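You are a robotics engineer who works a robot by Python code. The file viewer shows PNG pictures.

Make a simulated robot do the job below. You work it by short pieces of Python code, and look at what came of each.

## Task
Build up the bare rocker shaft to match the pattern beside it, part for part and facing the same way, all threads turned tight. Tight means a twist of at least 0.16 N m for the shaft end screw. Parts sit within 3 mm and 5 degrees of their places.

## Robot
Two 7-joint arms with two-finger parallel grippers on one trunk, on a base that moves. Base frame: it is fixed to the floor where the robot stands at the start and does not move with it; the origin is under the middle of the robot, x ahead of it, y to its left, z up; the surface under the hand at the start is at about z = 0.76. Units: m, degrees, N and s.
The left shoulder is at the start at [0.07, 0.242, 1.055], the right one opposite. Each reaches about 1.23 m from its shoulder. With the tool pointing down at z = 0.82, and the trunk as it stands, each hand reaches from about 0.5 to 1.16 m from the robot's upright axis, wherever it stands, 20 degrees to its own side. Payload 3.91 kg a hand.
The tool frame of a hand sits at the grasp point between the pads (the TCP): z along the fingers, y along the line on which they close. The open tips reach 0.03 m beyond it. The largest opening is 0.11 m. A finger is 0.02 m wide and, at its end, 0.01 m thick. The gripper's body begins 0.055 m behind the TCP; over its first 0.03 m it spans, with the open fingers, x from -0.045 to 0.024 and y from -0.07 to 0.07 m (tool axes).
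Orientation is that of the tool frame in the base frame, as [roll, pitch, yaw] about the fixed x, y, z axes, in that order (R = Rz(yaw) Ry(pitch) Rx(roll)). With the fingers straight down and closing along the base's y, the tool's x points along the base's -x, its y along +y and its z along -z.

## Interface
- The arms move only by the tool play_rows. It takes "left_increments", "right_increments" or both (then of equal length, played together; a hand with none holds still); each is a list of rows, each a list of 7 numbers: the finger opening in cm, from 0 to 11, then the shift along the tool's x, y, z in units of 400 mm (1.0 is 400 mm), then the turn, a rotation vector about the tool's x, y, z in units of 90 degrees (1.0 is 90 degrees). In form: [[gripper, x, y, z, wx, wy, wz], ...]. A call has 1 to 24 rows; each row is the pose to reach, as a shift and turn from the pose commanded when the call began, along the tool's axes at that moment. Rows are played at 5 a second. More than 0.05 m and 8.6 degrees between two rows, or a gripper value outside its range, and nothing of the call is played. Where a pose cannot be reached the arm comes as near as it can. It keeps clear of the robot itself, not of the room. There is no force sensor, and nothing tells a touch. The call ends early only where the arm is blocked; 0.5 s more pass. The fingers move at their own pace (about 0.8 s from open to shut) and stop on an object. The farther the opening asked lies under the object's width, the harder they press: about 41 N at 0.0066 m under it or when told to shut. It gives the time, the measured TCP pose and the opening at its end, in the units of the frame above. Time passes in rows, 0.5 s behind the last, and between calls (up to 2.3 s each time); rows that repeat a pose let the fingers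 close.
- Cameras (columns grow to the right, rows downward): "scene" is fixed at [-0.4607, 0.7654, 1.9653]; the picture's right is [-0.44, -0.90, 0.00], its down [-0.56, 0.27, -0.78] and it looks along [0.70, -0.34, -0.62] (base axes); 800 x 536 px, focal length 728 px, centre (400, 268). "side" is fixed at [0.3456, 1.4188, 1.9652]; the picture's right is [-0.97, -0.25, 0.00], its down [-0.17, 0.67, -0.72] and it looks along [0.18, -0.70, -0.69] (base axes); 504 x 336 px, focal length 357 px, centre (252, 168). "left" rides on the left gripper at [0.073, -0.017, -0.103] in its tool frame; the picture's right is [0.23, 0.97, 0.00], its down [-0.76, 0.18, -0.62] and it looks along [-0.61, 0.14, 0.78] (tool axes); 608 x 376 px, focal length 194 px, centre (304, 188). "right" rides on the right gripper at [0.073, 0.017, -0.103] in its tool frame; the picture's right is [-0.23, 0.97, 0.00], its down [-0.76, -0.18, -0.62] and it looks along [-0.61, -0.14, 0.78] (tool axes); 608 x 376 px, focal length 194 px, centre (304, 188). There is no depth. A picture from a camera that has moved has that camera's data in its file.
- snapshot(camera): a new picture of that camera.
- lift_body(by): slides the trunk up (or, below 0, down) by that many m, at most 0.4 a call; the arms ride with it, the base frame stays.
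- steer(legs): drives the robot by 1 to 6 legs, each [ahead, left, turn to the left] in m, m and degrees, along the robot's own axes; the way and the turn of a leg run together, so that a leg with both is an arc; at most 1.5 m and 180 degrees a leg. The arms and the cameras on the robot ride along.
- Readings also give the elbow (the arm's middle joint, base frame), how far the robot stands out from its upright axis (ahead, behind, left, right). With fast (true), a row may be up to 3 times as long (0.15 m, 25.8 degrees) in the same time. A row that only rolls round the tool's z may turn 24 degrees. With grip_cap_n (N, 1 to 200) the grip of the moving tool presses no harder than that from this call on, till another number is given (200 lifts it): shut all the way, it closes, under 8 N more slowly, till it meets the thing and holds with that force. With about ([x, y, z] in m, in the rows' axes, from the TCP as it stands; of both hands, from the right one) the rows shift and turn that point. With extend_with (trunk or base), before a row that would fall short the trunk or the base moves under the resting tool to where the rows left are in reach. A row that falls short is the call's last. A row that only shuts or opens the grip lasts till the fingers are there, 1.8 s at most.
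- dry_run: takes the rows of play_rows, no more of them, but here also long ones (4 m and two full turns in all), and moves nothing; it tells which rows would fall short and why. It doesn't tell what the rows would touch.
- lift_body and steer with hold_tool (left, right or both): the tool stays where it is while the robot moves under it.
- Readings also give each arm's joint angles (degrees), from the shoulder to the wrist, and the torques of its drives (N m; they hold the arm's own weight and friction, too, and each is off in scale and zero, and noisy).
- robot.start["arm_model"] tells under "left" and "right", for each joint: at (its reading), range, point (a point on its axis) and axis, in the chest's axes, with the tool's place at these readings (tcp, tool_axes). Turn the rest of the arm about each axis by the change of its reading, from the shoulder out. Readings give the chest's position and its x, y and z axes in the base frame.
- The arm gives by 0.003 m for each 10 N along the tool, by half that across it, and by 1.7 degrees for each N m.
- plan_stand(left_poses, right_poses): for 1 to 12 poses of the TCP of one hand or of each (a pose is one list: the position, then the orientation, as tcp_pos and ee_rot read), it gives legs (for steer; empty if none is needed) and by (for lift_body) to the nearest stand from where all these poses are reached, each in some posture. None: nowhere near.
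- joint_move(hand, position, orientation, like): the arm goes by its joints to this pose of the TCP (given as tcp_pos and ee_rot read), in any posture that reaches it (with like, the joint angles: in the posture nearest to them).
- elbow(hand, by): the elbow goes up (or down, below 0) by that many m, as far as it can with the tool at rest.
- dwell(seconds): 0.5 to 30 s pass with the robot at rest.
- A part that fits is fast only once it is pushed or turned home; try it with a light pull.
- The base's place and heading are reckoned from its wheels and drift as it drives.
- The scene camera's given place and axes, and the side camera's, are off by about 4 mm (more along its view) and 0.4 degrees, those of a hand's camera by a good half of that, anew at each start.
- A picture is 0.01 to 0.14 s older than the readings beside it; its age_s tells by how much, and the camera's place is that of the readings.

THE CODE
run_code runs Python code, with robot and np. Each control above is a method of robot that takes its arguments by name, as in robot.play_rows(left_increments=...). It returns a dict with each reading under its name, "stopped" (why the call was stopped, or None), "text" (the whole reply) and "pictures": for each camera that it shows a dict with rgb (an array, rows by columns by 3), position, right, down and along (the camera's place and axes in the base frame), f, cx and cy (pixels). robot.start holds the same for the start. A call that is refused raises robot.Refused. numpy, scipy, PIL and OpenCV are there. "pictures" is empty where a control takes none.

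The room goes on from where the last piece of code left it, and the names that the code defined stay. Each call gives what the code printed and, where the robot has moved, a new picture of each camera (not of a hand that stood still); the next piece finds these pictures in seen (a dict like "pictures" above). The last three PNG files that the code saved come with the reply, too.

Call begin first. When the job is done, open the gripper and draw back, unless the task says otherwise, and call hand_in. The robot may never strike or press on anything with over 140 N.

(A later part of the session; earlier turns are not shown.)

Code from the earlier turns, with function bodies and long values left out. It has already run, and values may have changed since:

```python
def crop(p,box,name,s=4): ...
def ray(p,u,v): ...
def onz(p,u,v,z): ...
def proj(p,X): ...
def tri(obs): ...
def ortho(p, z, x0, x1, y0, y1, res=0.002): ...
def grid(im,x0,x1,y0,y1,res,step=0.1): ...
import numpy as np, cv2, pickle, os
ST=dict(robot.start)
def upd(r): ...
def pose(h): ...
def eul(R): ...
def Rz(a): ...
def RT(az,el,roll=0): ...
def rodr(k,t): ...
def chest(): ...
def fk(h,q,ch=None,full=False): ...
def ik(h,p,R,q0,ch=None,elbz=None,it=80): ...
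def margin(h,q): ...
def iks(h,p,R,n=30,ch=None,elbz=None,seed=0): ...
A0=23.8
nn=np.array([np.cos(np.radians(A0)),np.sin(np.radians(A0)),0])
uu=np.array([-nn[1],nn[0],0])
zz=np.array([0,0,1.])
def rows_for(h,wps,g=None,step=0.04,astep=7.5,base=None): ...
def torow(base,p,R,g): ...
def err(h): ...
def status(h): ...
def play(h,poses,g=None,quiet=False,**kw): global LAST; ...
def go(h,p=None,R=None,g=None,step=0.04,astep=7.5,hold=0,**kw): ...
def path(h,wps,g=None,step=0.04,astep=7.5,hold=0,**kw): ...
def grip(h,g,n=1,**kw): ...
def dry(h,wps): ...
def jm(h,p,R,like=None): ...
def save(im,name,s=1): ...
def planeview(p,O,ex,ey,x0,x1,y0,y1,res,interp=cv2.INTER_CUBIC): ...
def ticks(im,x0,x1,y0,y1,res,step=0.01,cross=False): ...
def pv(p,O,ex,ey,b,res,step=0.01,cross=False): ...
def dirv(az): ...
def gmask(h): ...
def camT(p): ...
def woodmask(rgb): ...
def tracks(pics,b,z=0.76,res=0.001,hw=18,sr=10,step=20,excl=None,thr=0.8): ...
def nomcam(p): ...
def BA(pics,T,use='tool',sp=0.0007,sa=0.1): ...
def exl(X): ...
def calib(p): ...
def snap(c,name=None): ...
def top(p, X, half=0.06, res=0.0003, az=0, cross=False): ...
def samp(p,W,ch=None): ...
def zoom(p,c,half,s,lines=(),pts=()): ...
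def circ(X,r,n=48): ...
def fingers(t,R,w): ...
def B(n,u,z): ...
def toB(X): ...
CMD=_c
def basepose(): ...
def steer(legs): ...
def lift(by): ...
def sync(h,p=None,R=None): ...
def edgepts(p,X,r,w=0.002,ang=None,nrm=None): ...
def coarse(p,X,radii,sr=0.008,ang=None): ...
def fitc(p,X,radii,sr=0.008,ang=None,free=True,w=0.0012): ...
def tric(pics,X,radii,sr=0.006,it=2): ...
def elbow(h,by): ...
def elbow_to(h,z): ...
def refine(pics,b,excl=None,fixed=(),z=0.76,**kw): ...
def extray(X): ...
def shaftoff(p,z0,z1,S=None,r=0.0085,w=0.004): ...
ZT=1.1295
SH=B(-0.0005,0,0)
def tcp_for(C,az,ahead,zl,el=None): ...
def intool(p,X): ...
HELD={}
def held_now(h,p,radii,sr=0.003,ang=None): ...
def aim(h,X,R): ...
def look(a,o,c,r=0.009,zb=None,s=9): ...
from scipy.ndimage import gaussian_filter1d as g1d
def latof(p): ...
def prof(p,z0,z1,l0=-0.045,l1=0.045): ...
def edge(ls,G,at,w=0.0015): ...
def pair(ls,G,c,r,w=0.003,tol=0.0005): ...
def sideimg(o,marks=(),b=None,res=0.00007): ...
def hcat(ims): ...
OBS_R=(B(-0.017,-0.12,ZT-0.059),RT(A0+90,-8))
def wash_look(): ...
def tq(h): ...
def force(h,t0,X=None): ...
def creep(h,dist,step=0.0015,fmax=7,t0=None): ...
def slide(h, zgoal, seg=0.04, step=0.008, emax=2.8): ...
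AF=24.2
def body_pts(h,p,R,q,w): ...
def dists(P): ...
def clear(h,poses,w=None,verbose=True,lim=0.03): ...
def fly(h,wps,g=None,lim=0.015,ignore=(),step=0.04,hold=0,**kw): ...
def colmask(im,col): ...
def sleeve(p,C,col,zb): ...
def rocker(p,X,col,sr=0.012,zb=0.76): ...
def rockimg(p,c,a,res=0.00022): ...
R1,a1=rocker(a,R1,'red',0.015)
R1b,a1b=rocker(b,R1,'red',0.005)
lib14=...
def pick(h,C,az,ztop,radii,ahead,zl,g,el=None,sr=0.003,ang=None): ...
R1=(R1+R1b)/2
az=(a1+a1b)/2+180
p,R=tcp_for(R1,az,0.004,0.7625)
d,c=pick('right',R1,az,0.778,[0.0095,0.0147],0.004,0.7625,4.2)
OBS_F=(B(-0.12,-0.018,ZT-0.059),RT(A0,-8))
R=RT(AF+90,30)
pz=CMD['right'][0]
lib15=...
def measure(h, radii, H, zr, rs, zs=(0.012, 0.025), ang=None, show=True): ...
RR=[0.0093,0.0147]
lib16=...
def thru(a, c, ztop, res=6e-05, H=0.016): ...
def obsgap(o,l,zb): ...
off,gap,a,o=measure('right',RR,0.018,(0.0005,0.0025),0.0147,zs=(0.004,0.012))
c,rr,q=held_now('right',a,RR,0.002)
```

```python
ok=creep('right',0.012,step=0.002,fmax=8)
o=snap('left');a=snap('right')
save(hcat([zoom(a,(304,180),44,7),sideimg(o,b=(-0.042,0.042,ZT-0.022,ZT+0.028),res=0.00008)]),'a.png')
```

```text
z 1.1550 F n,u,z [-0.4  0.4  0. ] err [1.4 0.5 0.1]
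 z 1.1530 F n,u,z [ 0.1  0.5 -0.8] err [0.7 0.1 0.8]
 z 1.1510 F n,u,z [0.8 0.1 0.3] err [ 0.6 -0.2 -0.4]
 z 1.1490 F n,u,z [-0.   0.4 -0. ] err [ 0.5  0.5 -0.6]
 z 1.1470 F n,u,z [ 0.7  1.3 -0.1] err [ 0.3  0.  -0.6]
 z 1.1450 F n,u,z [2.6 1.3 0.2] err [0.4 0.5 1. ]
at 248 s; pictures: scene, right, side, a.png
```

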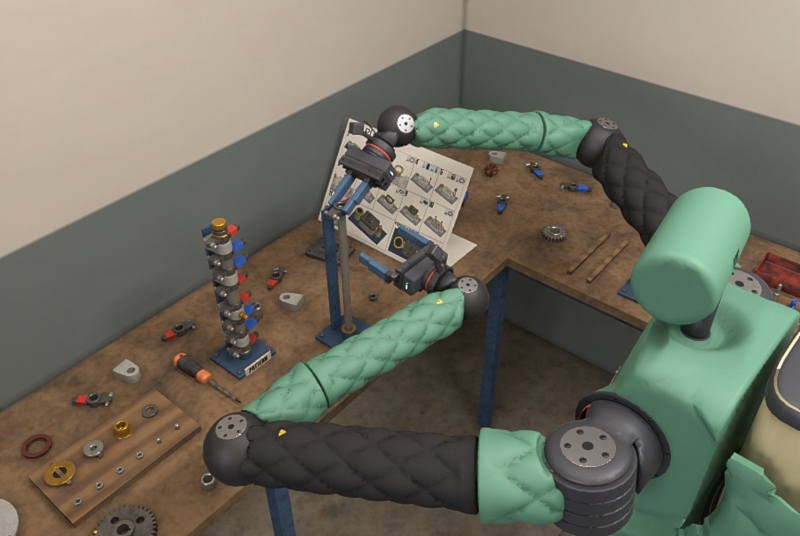

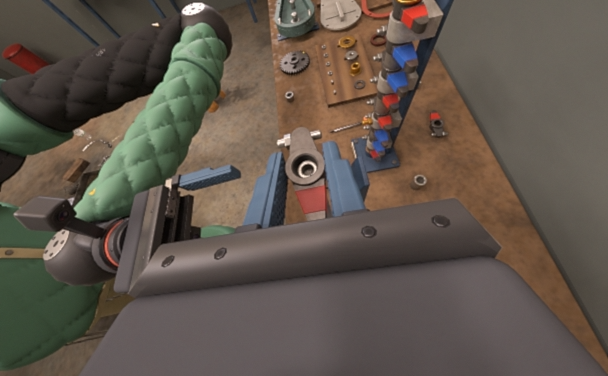

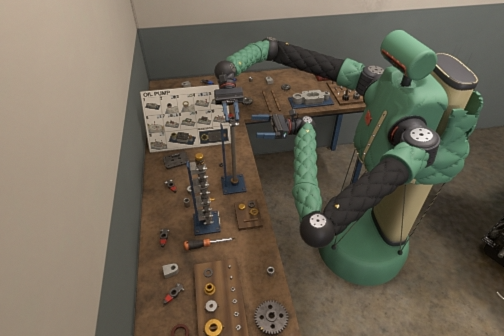

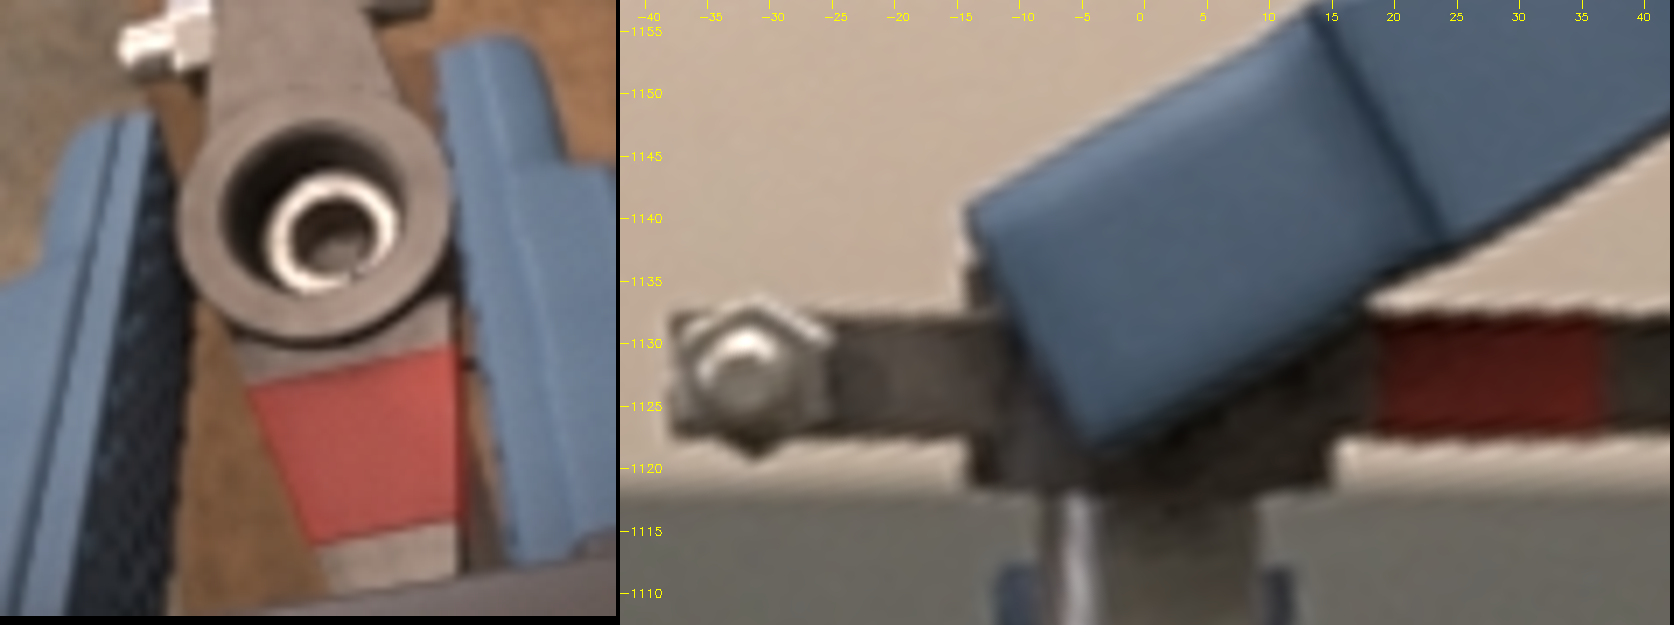

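```python
lib17=r'''
def seat(h,ztop,over=0.003,fmax=5):
    z=(CMD[h][0]+CMD[h][1]@HELD[h])[2]
    clear(h,rows_for(h,[(CMD[h][0]-(z-ztop)*zz,None)]))
    if not slide(h,z-0.03,seg=0.015,step=0.005): return False
    if not slide(h,ztop+0.004,seg=0.06,step=0.01): return False
    go(h,CMD[h][0]-0.0005*zz,quiet=True)
    hit=not creep(h,0.0035+over,step=0.001,fmax=fmax)
    print('  seat' if hit else '  NO SEAT FELT','ref z',(CMD[h][0]+CMD[h][1]@HELD[h])[2])
    return hit
'''
open('lib17.py','w').write(lib17);exec(lib17)
go('left',CMD['left'][0]-0.005*nn+0.03*uu,quiet=True)
ok=seat('right',0.811)
a=snap('right');c=a['t']+a['R']@HELD['right']
print(toB(c),'yaw err',sleeve(a,c,'red',c[2]-0.018)[0]-3-(AF-90))
save(rockimg(a,c,AF-90,0.00015),'a.png')
```

```text
clear {'shaft': (3, 'finger', 0), 'stack': (6, 'finger', 8), 'poster': (48, 'fore', 8), 'bench': (39, 'finger', 8), 'other': (26, 'body', 2)} of 9 margin 43
 z 1.122 err [0.3 0.1 0.7] [ 0.2 -0.1 -0.3] w 0.0293 tq [0.6  0.55 0.01] elb 1.12
 z 1.107 err [1.3 1.1 0.4] [ 0.3 -0.1 -0.5] w 0.0293 tq [0.81 0.99 0.11] elb 1.12
 z 1.047 err [ 0.6 -1.1  1.6] [ 0.2 -0.1 -0.2] w 0.0293 tq [ 0.74  1.04 -0.02] elb 1.09
 z 0.987 err [1.  1.  2.3] [ 0.4 -0.1 -0.3] w 0.0293 tq [ 0.79  1.28 -0.05] elb 1.06
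 z 0.927 err [0.6 0.1 1.4] [ 0.2 -0.1 -0.2] w 0.0293 tq [0.51 0.78 0.1 ] elb 1.02
 z 0.867 err [0.4 1.5 0.9] [ 0.2 -0.1 -0.2] w 0.0293 tq [0.61 1.32 0.01] elb 0.99
 z 0.815 err [0.7 0.7 1. ] [ 0.3 -0.  -0.3] w 0.0293 tq [0.44 0.37 0.02] elb 0.97
 z 0.8220 F n,u,z [ 0.  -0.3 -1.1] err [0.3 0.3 1.1]
 z 0.8211 F n,u,z [ 0.9 -0.2  1.1] err [1.  1.7 0.3]
 z 0.8202 F n,u,z [3.3 1.2 0.3] err [ 1.2 -0.   0.9]
 z 0.8192 F n,u,z [3.7 2.4 0. ] err [1.1 1.2 1.8]
 z 0.8183 F n,u,z [2.8 2.3 0.6] err [0.5 0.4 1. ]
 z 0.8174 F n,u,z [2.9 1.2 2.2] err [0.5 0.4 1.5]
 z 0.8165 F n,u,z [2.8 0.7 3.7] err [0.5 0.4 2.4]
  NO SEAT FELT ref z 0.8080000000000004
[ 0.0004 -0.0005  0.8095] yaw err 2.1554869353654382
at 262 s; pictures: scene, right, left, side, a.png
```

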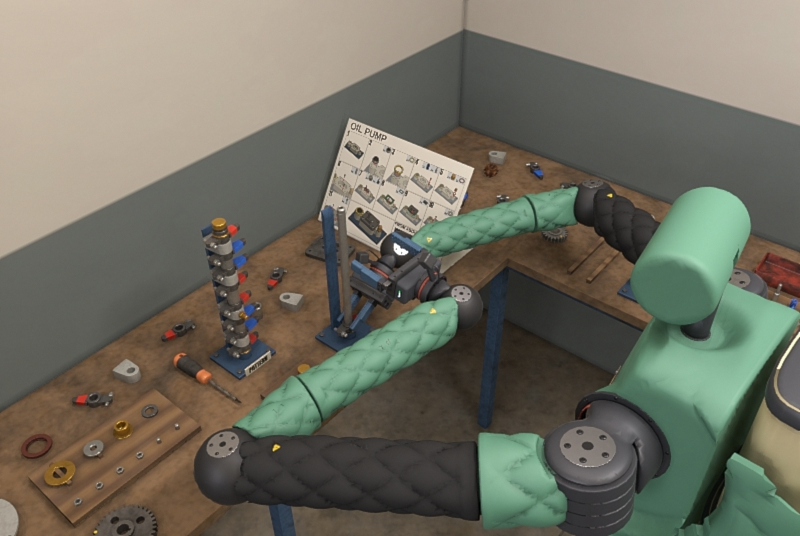

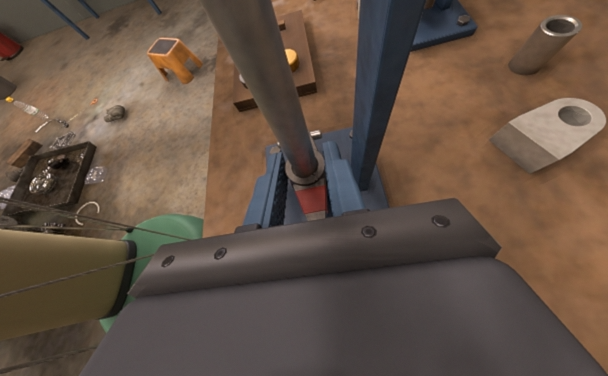

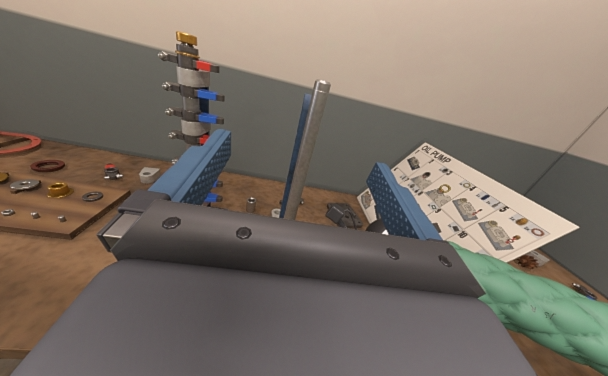

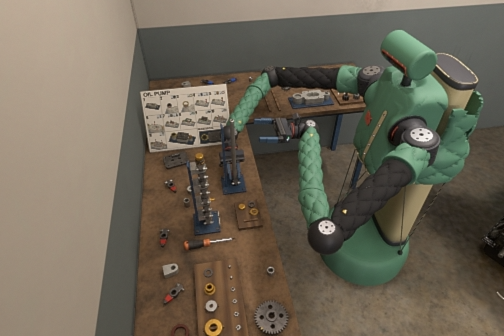

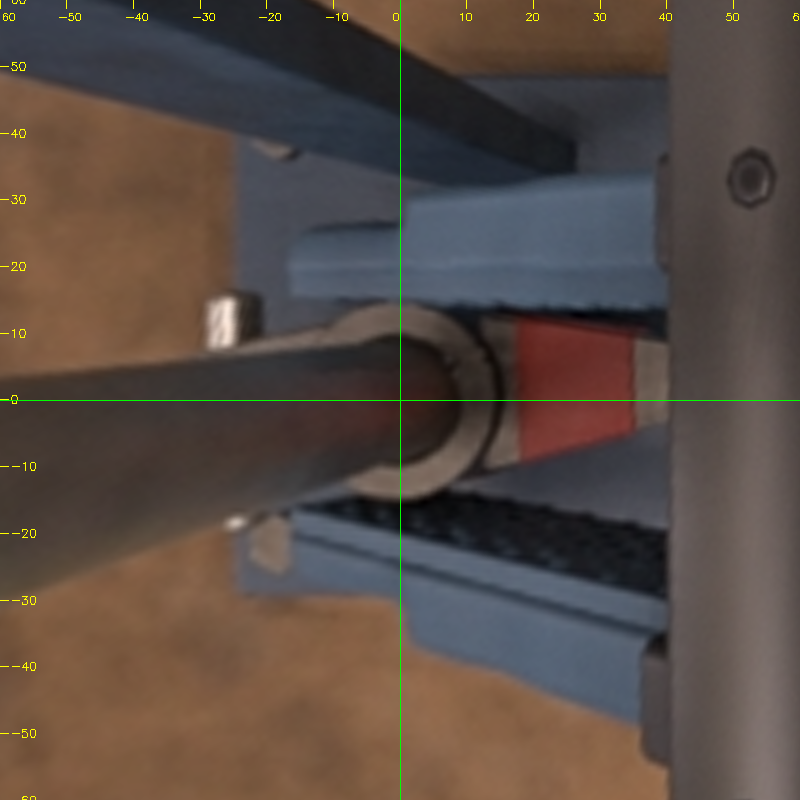

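```python
def release(h,g,back=0.05,up=0.035):
    go(h,CMD[h][0]+0.001*zz,quiet=True)
    grip(h,g,3,quiet=True)
    d=CMD[h][1][:,2].copy();d[2]=0;d/=np.linalg.norm(d)
    go(h,CMD[h][0]-back*d+up*zz,step=0.012)
release('right',3.7,0.04,0.03)
STACK=0.811
go('right',CMD['right'][0]+0.02*zz,RT(AF+90,36),g=6)
a=snap('right');c=B(0,0,0.811)
save(rockimg(a,c,AF-90,0.00015),'a.png')
```

```text
right pos [0.7263 0.2804 0.8482] err mm [-0.5 -0.4  0.7] deg [-0.3  0.2 -0.2] w 0.0376 q [ 77.  42. -85. 101. -55.  42. -55.] elb [ 0.66 -0.36  0.98]
right pos [0.7275 0.2807 0.8682] err mm [ 0.7 -0.1  0.7] deg [ 0.3  0.1 -0. ] w 0.0601 q [ 82.  41. -88. 101. -59.  45. -50.] elb [ 0.67 -0.35  1.01]
at 266 s; pictures: scene, right, side, a.png
```

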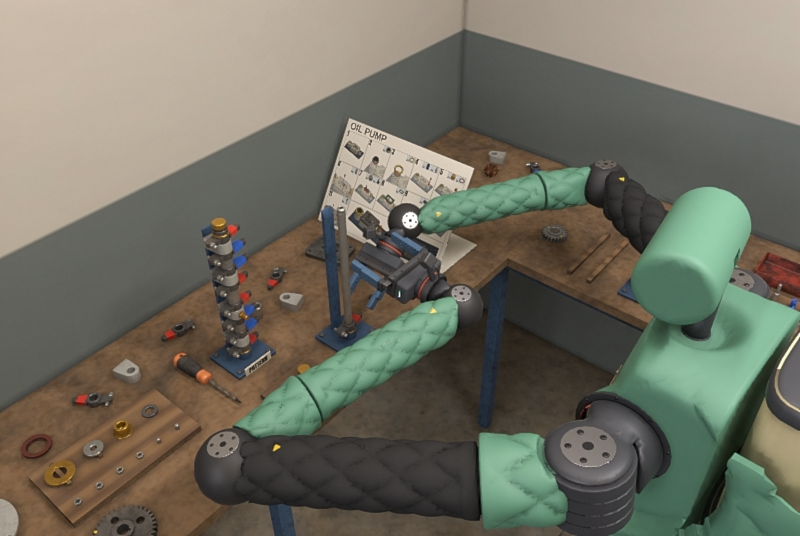

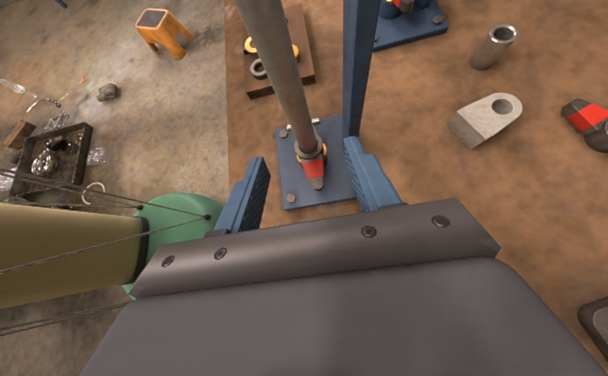

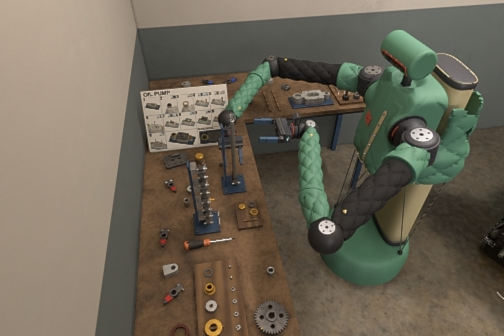

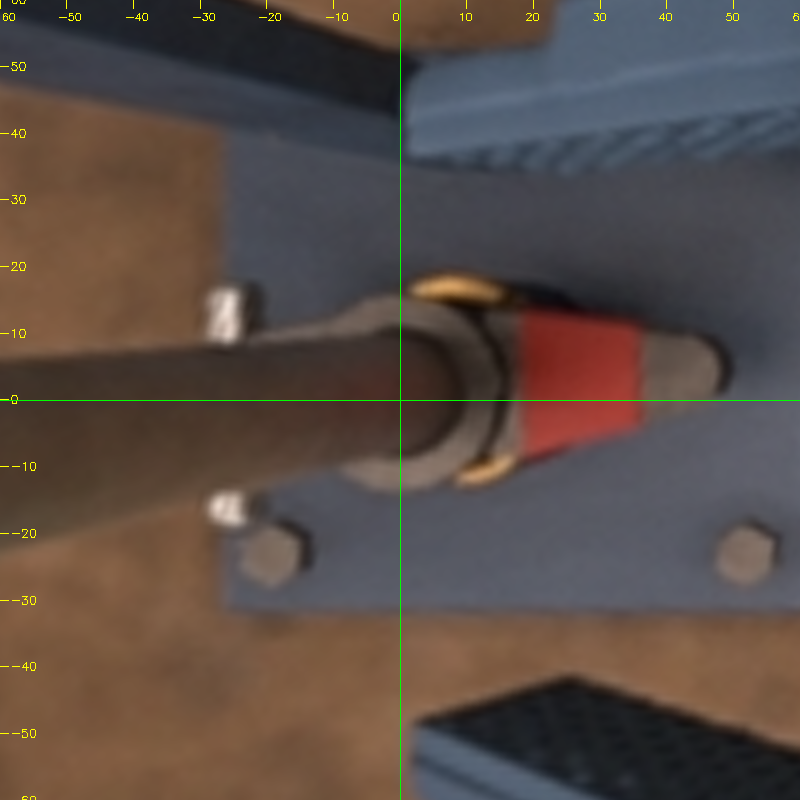

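```python
lib18=r'''
PH=0.026
def pedoutline(r=0.017,L=0.0355,w=0.0198):
    pts=[];nrm=[]
    for a in np.radians(np.arange(100,261,8)): pts.append([r*np.cos(a),r*np.sin(a)]);nrm.append([np.cos(a),np.sin(a)])
    for s in(1,-1):
        for t in np.linspace(0.05,0.93,14): pts.append([-0.0013+t*(L+0.0013),s*(r+t*(w-r))]);nrm.append([-0.078,s])
    for y in np.linspace(-w*0.9,w*0.9,24): pts.append([L,y]);nrm.append([1,0])
    return np.array(pts),np.array(nrm)
def pedestal(p,X,az=None,sr=0.012,zt=None,span=12,quiet=False):
    zt=0.76+PH if zt is None else zt
    c,rr,q=fitc(p,[X[0],X[1],zt],[0.0093],sr)
    P,N=pedoutline();best=(-1,)
    def score(a,dl=0):
        Q=Rz(a)[:2,:2];W=np.c_[(P+dl*N)@Q.T+c[:2],np.full(len(P),zt)];D=np.c_[N@Q.T,np.zeros(len(P))]
        return np.clip((samp(p,W-0.0006*D)-samp(p,W+0.0006*D)).mean(1),-20,45).mean()
    A=np.arange(0,360,1.) if az is None else az+np.arange(-span,span,0.25)
    S=[max(score(a,d) for d in(-0.0004,0,0.0004)) for a in A];S=g1d(S,2);a=A[np.argmax(S)]
    if not quiet:print('  pedestal',c,'dia',np.round(rr*2000,1),round(q,2),'foot az %.1f score %.0f'%(a,max(S)))
    return c,a
def pedimg(p,c,a,res=0.00018):
    im=top(p,c,0.05,res,az=a);n=im.shape[0];P,N=pedoutline()
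    for x,y in P: cv2.circle(im,(int(round(n/2-0.5-y/res)),int(round(n/2-0.5-x/res))),1,(0,255,0),-1)
    cv2.circle(im,(n//2,n//2),int(0.0093/res),(0,255,0),1)
    return im
'''
open('lib18.py','w').write(lib18);exec(lib18)
fly('left',[(B(-0.10,0.15,1.07),RT(A0,10)),(B(-0.05,0.38,1.0),RT(30,35)),(B(0.20,0.41,0.87),RT(33,40))],g=7)
a=snap('left');P3,ap=pedestal(a,(0.805,0.812),sr=0.015)
save(pedimg(a,P3,ap),'a.png')
fly('right',[(B(-0.017,-0.12,0.95),RT(AF+90,20)),OBS_R],g=11)
```

```text
clear {} of 19 margin 2
left pos [0.7236 0.7896 0.8678] err mm [ 2.6  0.8 -2.2] deg [-0.2  0.  -0.2] w 0.0697 q [  77.   59.  -80.   94.   43.  -57. -122.] elb [0.1  0.78 1.  ]
  pedestal [0.8026 0.8141 0.786 ] dia [17.9] 0.84 foot az 34.0 score 33
  clear {'shaft': (37, 'finger', 0), 'poster': (30, 'fore', 4)} of 7 margin 40
right pos [0.7361 0.2172 1.0713] err mm [-0.2  0.9  0.8] deg [-0.2  0.1  0.1] w 0.1102 q [ 64.  46. -57. 105. -22.  41. -73.] elb [ 0.63 -0.41  0.91]
at 273 s; pictures: scene, right, left, side, a.png
```

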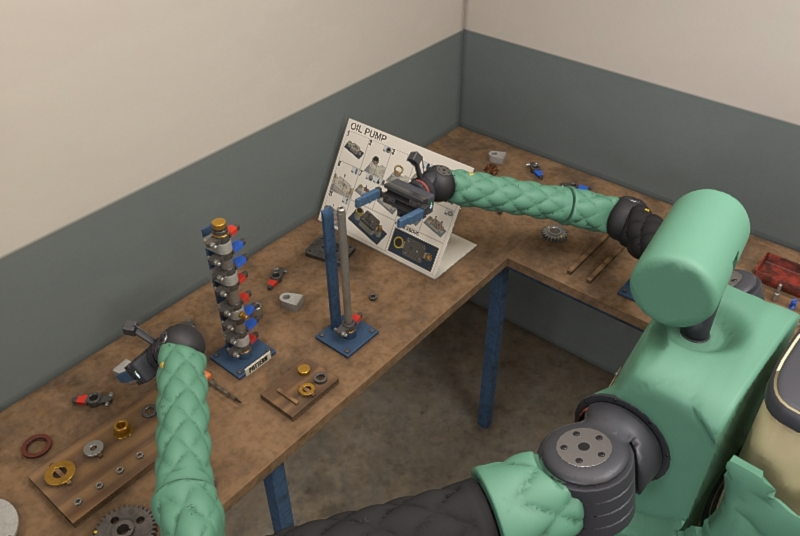

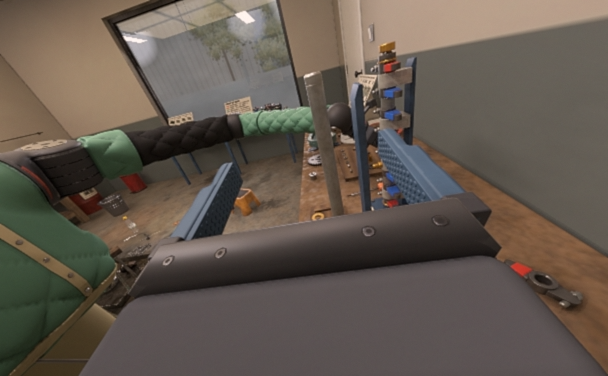

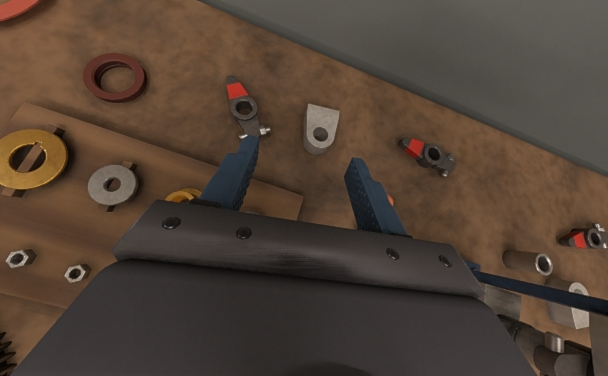

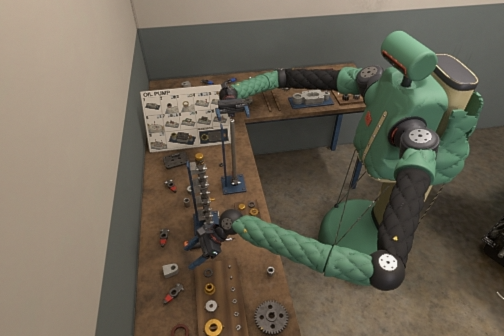

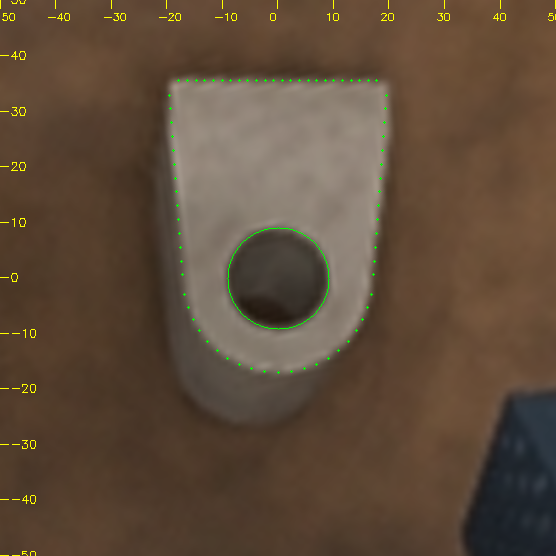

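```python
elbow_to('right',1.08)
p,R=tcp_for(P3,ap,0.002,0.771,35)
fly('left',[(p+0.035*zz-0.015*dirv(ap),R)],g=5.2)
a=snap('left');P3,ap=pedestal(a,P3,ap,sr=0.005)
d,c=pick('left',P3,ap,0.786,[0.0093],0.002,0.771,5.0,el=35)
c2,a2=pedestal(d,c,ap,sr=0.002,zt=c[2]);print(ap,a2)
save(pedimg(d,c2,a2),'b.png')
```

```text
right pos [0.7358 0.217  1.0701] err mm [-0.5  0.7 -0.4] deg [-0.2  0.1 -0.1] w 0.1102 q [  90.   51.  -93.  105.   15.   40. -104.] elb [ 0.64 -0.43  1.07]
  clear {'bench': (49, 'finger', 1)} of 2 margin 53
left pos [0.7779 0.7959 0.8316] err mm [ 1.7 -0.4  0.2] deg [-0.   0.2 -0. ] w 0.0516 q [  74.   53.  -80.   86.   34.  -52. -117.] elb [0.15 0.76 0.99]
  pedestal [0.8019 0.8136 0.786 ] dia [18.1] 0.95 foot az 33.8 score 42
  seen [0.8025 0.8136 0.786 ] [0.6 0.  0. ] [18.] 1.0
left pos [0.7892 0.8046 0.7956] err mm [ 1.   0.4 -0.8] deg [-0.1  0.3 -0.3] w 0.0493 q [  72.   52.  -80.   82.   32.  -48. -117.] elb [0.16 0.75 0.97]
left pos [0.7874 0.8047 0.7961] err mm [-0.8  0.5 -0.3] deg [ 0.2  0.  -0.4] w 0.0 q [  72.   52.  -80.   82.   32.  -48. -117.] elb [0.15 0.75 0.97]
  in hand [ 0.0014 -0.0001  0.0191] [17.9] 0.99
  in hand [ 0.0039 -0.0001  0.0235] [21.7] 0.64
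  lifted [0.0042 0.0029 0.0236] [17.8] 0.6 w 0.0
  pedestal [0.8083 0.8142 0.8163] dia [17.8] 0.63 foot az 24.8 score 0
33.75 24.75
at 282 s; pictures: scene, left, side, a.png, b.png
```

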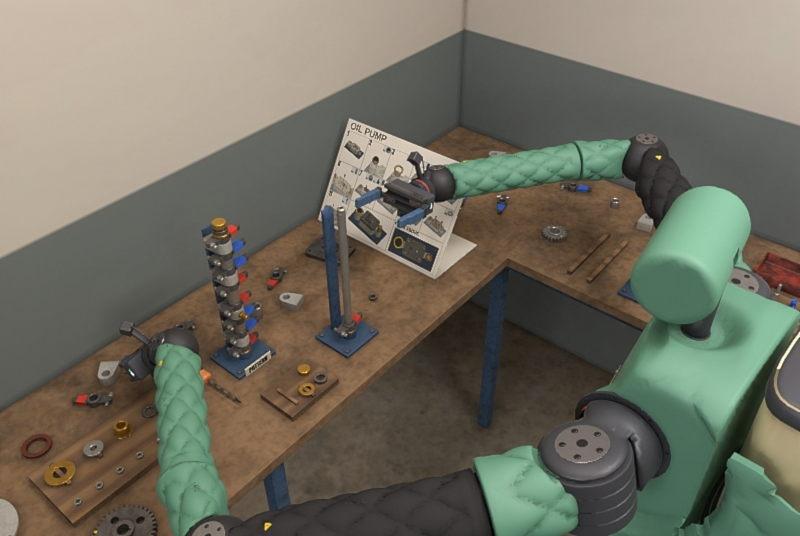

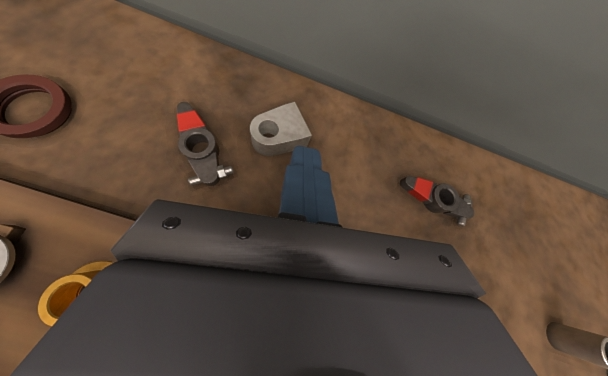

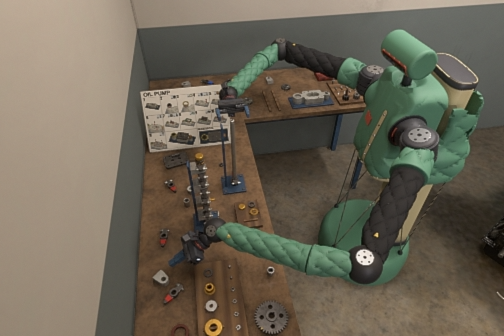

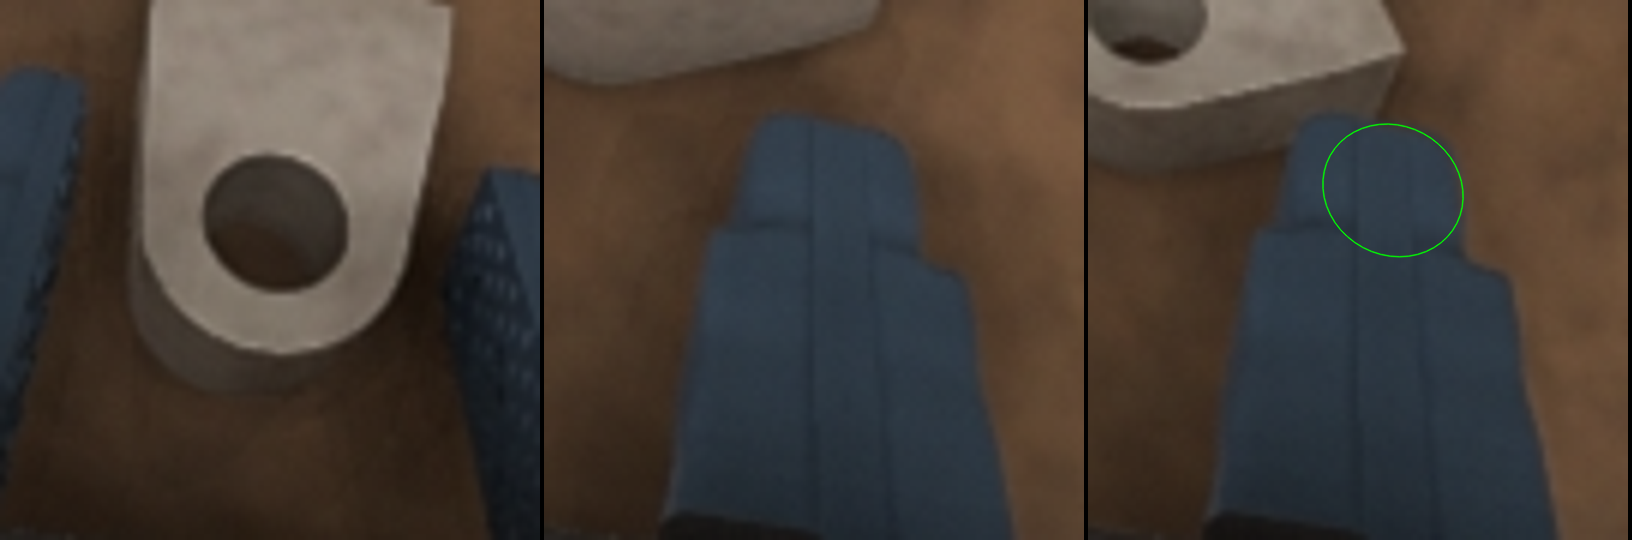

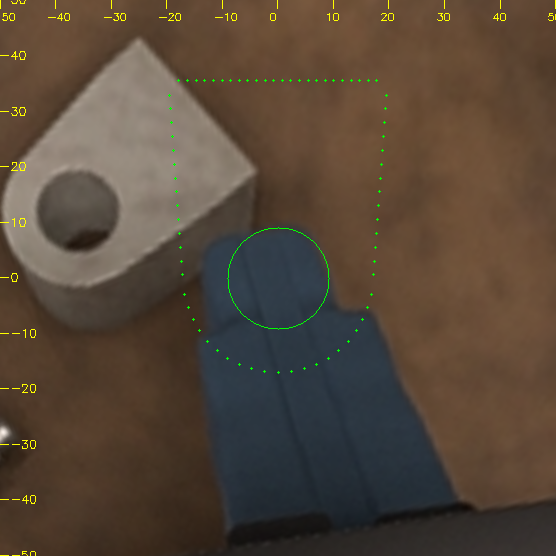

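```python
go('left',CMD['left'][0]+0.03*zz,g=7)
a=snap('left')
X=onz(d,268,129,0.786);print(X)
P3,ap=pedestal(a,X,sr=0.008)
save(pedimg(a,P3,ap),'a.png')
for el in(35,40):
    p,R=tcp_for(P3,ap,0.018,0.768,el)
    q,e,el_=ik('left',p,R,ST['left_joint angles']);print(np.round(q),e,el_)
    clear('left',rows_for('left',[(p+0.07*zz,R),(p,R)]))
r=dry('left',[(p+0.07*zz,R),(p,R)])
```

```text
left pos [0.7874 0.8034 0.857 ] err mm [-0.8 -0.8  0.6] deg [ 0.1 -0.1  0. ] w 0.07 q [  76.   53.  -79.   84.   36.  -52. -120.] elb [0.15 0.76 0.99]
[0.8176 0.8652 0.786 ]
  pedestal [0.8182 0.8642 0.786 ] dia [18.1] 0.84 foot az 336.0 score 31
[  59.   36.  -31.   46.   91.  -64. -171.] 0.3592295111518723 [0.244  0.675  0.8687]
  clear {'wall': (38, 'finger', 7), 'bench': (11, 'finger', 9)} of 10 margin 1
[  62.   37.  -38.   45.   91.  -64. -171.] 0.3445107822743315 [0.248  0.6821 0.8896]
  clear {'wall': (37, 'finger', 7), 'bench': (12, 'finger', 9)} of 10 margin 1
left hand would fall short: row 2, 3, 4 (row 2: joint 7 at its end (1 is at the shoulder); short by 0.012 m and 10.0 degrees; another posture of the arm reaches the last pose; with extend_with the robot looks for a place from which the rows are in reach)
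at 283 s; pictures: scene, left, side, a.png
```

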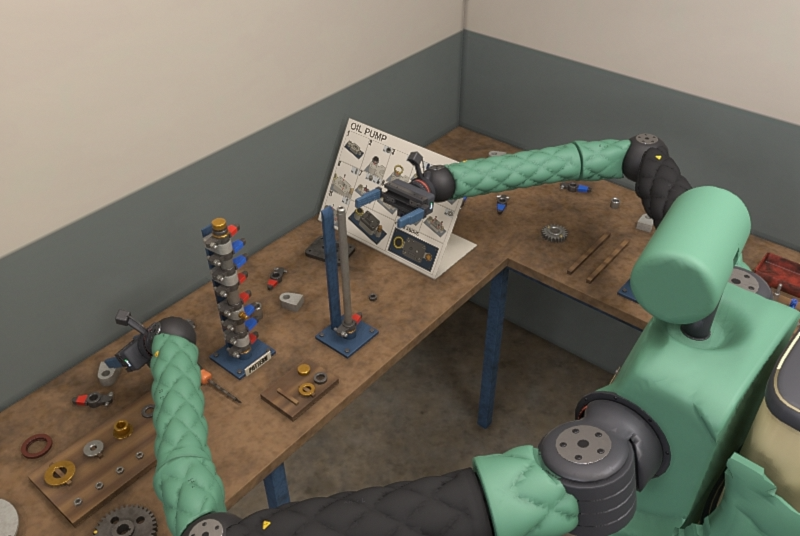

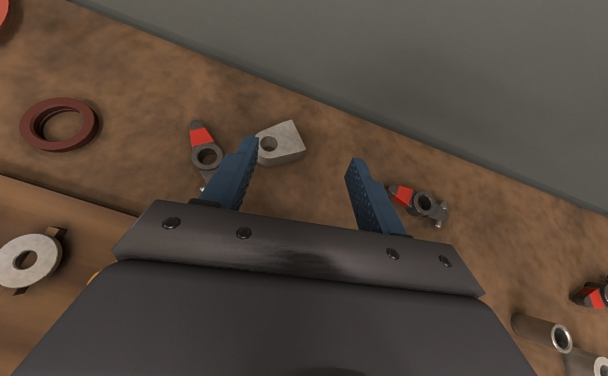

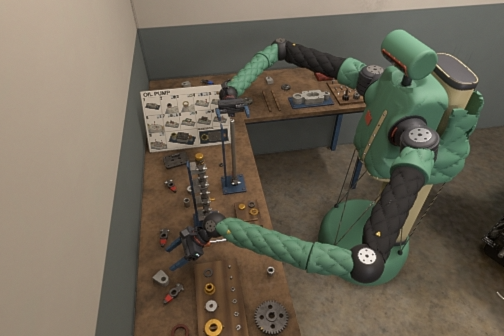

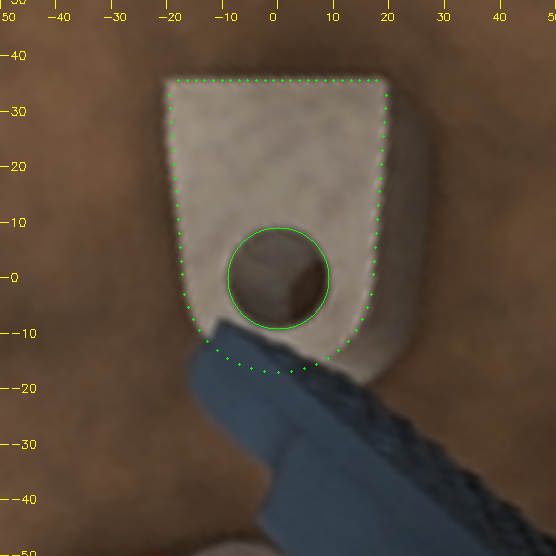

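```python
def flip(h,p=None,R=None,elbz=1.08):
    p=CMD[h][0] if p is None else p;R=CMD[h][1] if R is None else R
    q=np.array(ST[h+'_joint angles'],float)
    q[4]+=180 if q[4]<0 else -180;q[5]*=-1;q[6]+=180 if q[6]<0 else -180
    q,e,el=ik(h,p,R,q,elbz=elbz);print('  like',np.round(q),round(e,4))
    jm(h,p,R,like=q)
fly('left',[(B(0.22,0.46,0.98),RT(25,45)),(B(0.10,0.50,1.03),RT(10,50))])
flip('left')
ap=-24
p,R=tcp_for(P3,ap,0.018,0.768,35)
fly('left',[(B(0.2,0.5,0.95),RT(-15,40)),(p+0.045*zz-0.035*dirv(ap),R)],g=5.4)
a=snap('left');P3,ap=pedestal(a,P3,ap,sr=0.005)
save(pedimg(a,P3,ap),'a.png')
```

```text
clear {} of 8 margin 5
left pos [0.5949 0.8325 1.0309] err mm [1.7 1.7 0.9] deg [ 0.1  0.1 -0.2] w 0.07 q [  86.   72.  -73.   97.   81.  -64. -166.] elb [-0.02  0.79  1.07]
  like [ 89.  72. -78.  96. -98.  62.  14.] 0.0
left pos [0.5927 0.831  1.0311] err mm [-0.5  0.2  1.1] deg [-0.2  0.1 -0.2] w 0.07 q [ 93.  72. -80.  96. -97.  63.  14.] elb [-0.02  0.79  1.08]
  clear {'bench': (56, 'finger', 7)} of 8 margin 50
left pos [0.7866 0.8789 0.8376] err mm [ 1.1  0.2 -0.8] deg [-0.1 -0.2  0.1] w 0.0541 q [ 73.  50. -69.  55. -60.  52. -58.] elb [0.17 0.75 0.96]
  pedestal [0.818  0.8649 0.786 ] dia [17.9] 0.93 foot az -23.8 score 41
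at 295 s; pictures: scene, left, side, a.png
```

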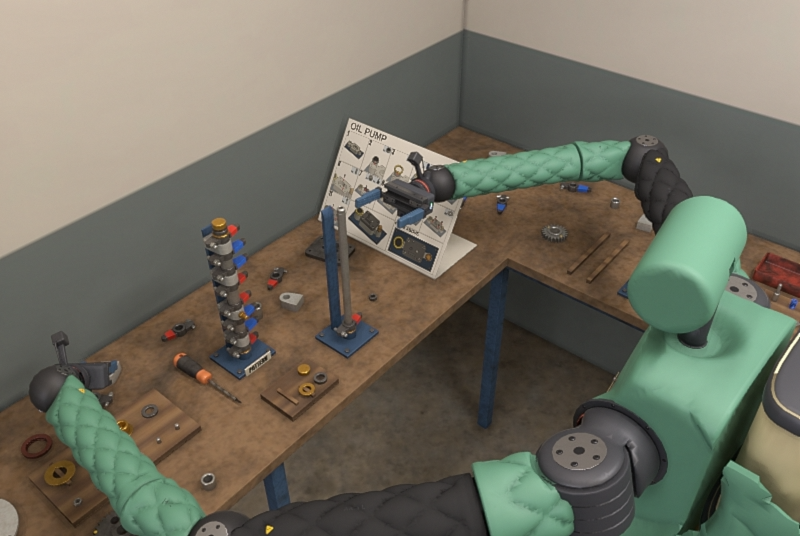

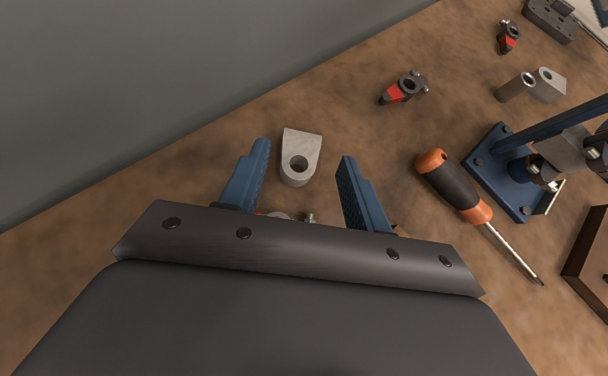

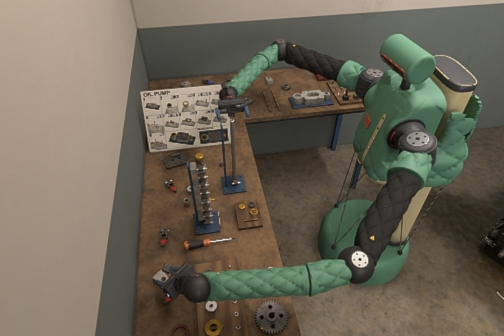

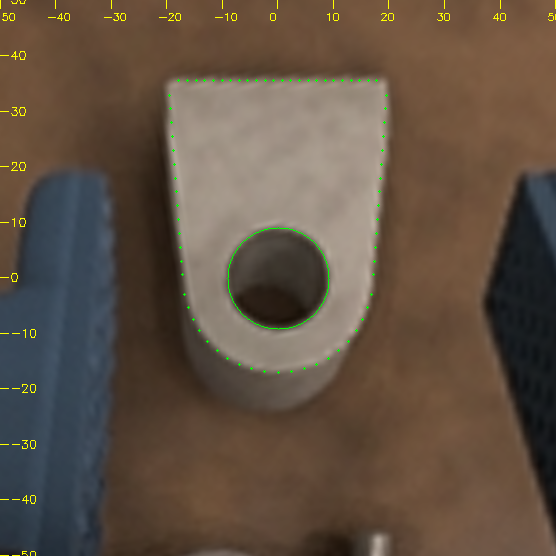

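```python
p,R=tcp_for(P3,ap,0.020,0.768,35)
go('left',p+0.025*zz,R,g=4.8,step=0.02)
go('left',p,R,step=0.006,hold=1);a=snap('left');c,aa=pedestal(a,P3,ap,sr=0.004);print(intool(a,c))
grip('left',0,4,grip_cap_n=6);b=snap('left');c,ab=pedestal(b,P3,ap,sr=0.006);print(intool(b,c))
save(hcat([zoom(x,(304,172),50,6) for x in(a,b)]),'a.png')
```

```text
left pos [0.8193 0.8642 0.8188] err mm [ 0.3 -0.2  0.4] deg [-0.1 -0.  -0.1] w 0.0478 q [ 73.  46. -69.  51. -60.  52. -59.] elb [0.21 0.73 0.95]
left pos [0.8191 0.8641 0.7945] err mm [ 0.1 -0.3  1.1] deg [-0.1 -0.  -0.2] w 0.0478 q [ 71.  45. -68.  50. -60.  51. -61.] elb [0.21 0.73 0.94]
  pedestal [0.8186 0.8657 0.786 ] dia [18.1] 1.0 foot az -23.8 score 43
[-0.0072 -0.0012  0.0038]
left pos [0.819  0.8645 0.7943] err mm [-0.   0.1  0.9] deg [-0.2 -0.4 -0.3] w 0.0398 q [ 71.  45. -68.  50. -60.  51. -61.] elb [0.21 0.73 0.94]
  pedestal [0.8182 0.8649 0.786 ] dia [18.1] 1.0 foot az -23.8 score 41
[-0.007  -0.0001  0.0038]
at 300 s; pictures: scene, left, side, a.png
```

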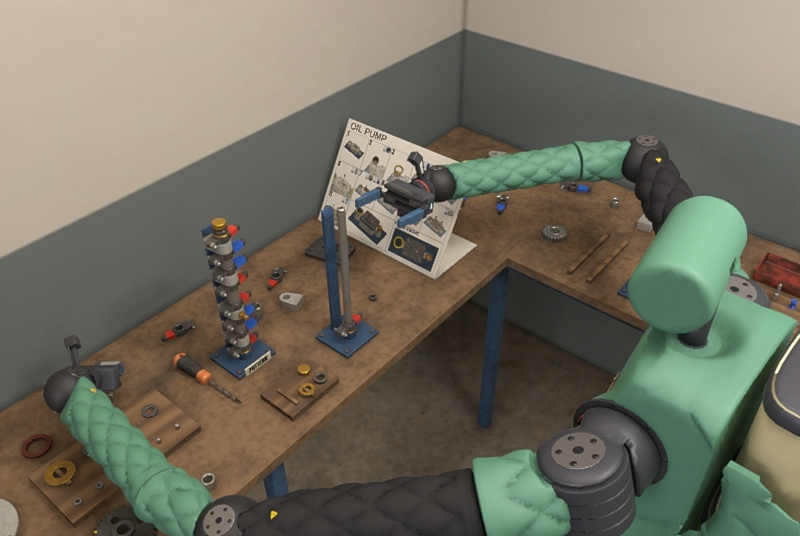

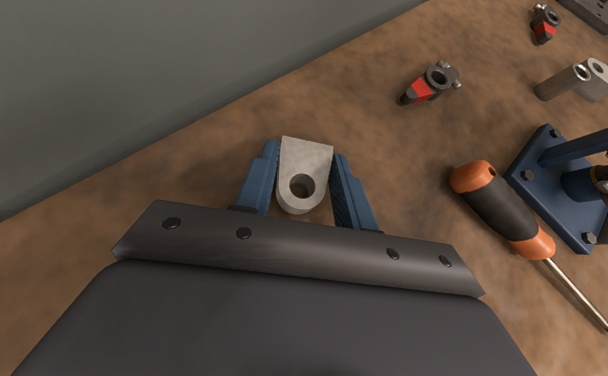

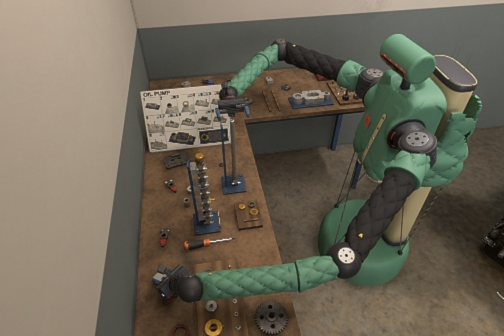

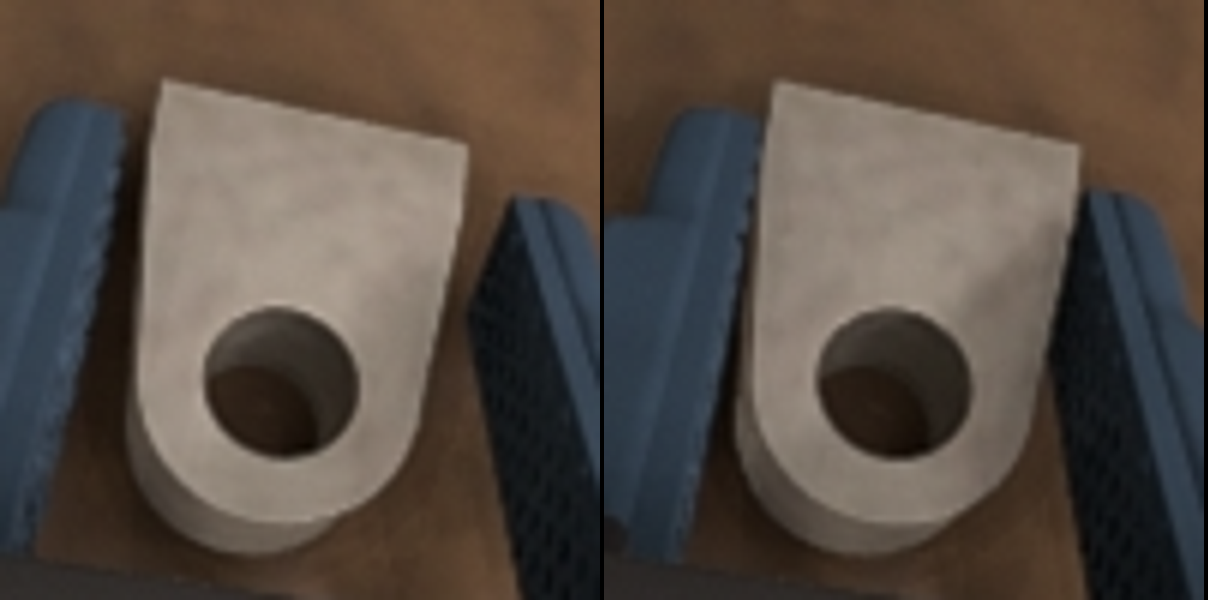

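```python
# o = front observer picture with the right hand at the shaft top
tR=np.array([0.7104,0.3173,1.145]);RR_=RT(AF+90,30)
im=pv(o,tR,-RR_[:,2],RR_[:,0],(-0.04,0.2,-0.07,0.10),0.0002,0.01,True)
save(im,'a.png')
```

```text
at 300 s; pictures: a.png
```

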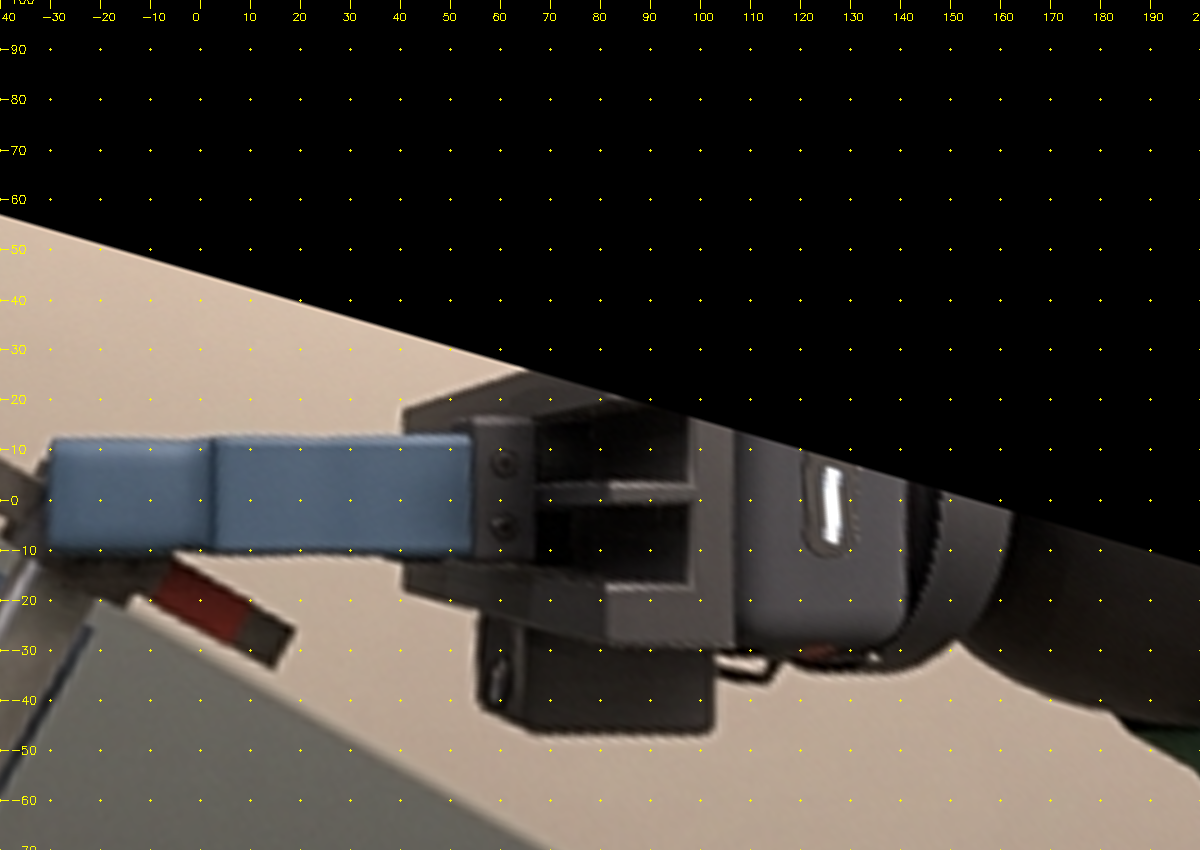

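```python
lib19=r'''
def pick_ped(h,C,ap,g=4.8,ahead=0.017,zl=0.769,el=30):
    p,R=tcp_for(C,ap,ahead,zl,el)
    go(h,p+0.022*zz,R,g=g,step=0.02,quiet=True);a=snap(h);c,aa=pedestal(a,C,ap,sr=0.004)
    if np.linalg.norm(c[:2]-C[:2])>0.0035 or abs(aa-ap)>3: raise RuntimeError('not where expected')
    C=(c+C)/2;ap=(ap+aa)/2;p,R=tcp_for(C,ap,ahead,zl,el)
    go(h,p,R,step=0.006,hold=1,quiet=True);a=snap(h)
    grip(h,0,4,grip_cap_n=6,quiet=True);w0=ST[h+'_grip_width']
    if w0<0.037: raise RuntimeError('grip %.4f'%w0)
    grip(h,0,2,grip_cap_n=18,quiet=True);w1=ST[h+'_grip_width']
    grip(h,0,2,grip_cap_n=35,quiet=True);b=snap(h);print('  widths',w0,w1,ST[h+'_grip_width'])
    zt=(a['t'][2]+b['t'][2])/2
    c,ab=pedestal(b,C,ap,sr=0.004,zt=0.786+b['t'][2]-zt);HELD[h]=intool(b,c)
    go(h,CMD[h][0]+0.03*zz,step=0.01,quiet=True);d=snap(h);X=d['t']+d['R']@HELD[h]
    c,ad=pedestal(d,X,ap,sr=0.003,zt=X[2]);print('  in hand',HELD[h],intool(d,c),'w',ST[h+'_grip_width'])
    HELD[h]=intool(d,c);z=d['R'][:,2];dy=(ad-np.degrees(np.arctan2(z[1],z[0]))+180)%360-180;print('  yaw in hand',round(dy,2))
    save(hcat([zoom(b,(304,172),45,6),pedimg(d,c,ad)]),'a.png')
    return dy
'''
open('lib19.py','w').write(lib19);exec(lib19)
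grip('left',4.8,3,quiet=True)
P3=c.copy()
go('left',CMD['left'][0]+0.02*zz,quiet=True)
dy=pick_ped('left',P3,ab)
```

```text
pedestal [0.818 0.865 0.786] dia [18.] 1.0 foot az -23.8 score 36
Traceback (most recent call last):
  File "code61", line 25, in <module>
    dy=pick_ped('left',P3,ab)
RuntimeError: grip 0.0001
at 308 s; pictures: scene, left, side
```

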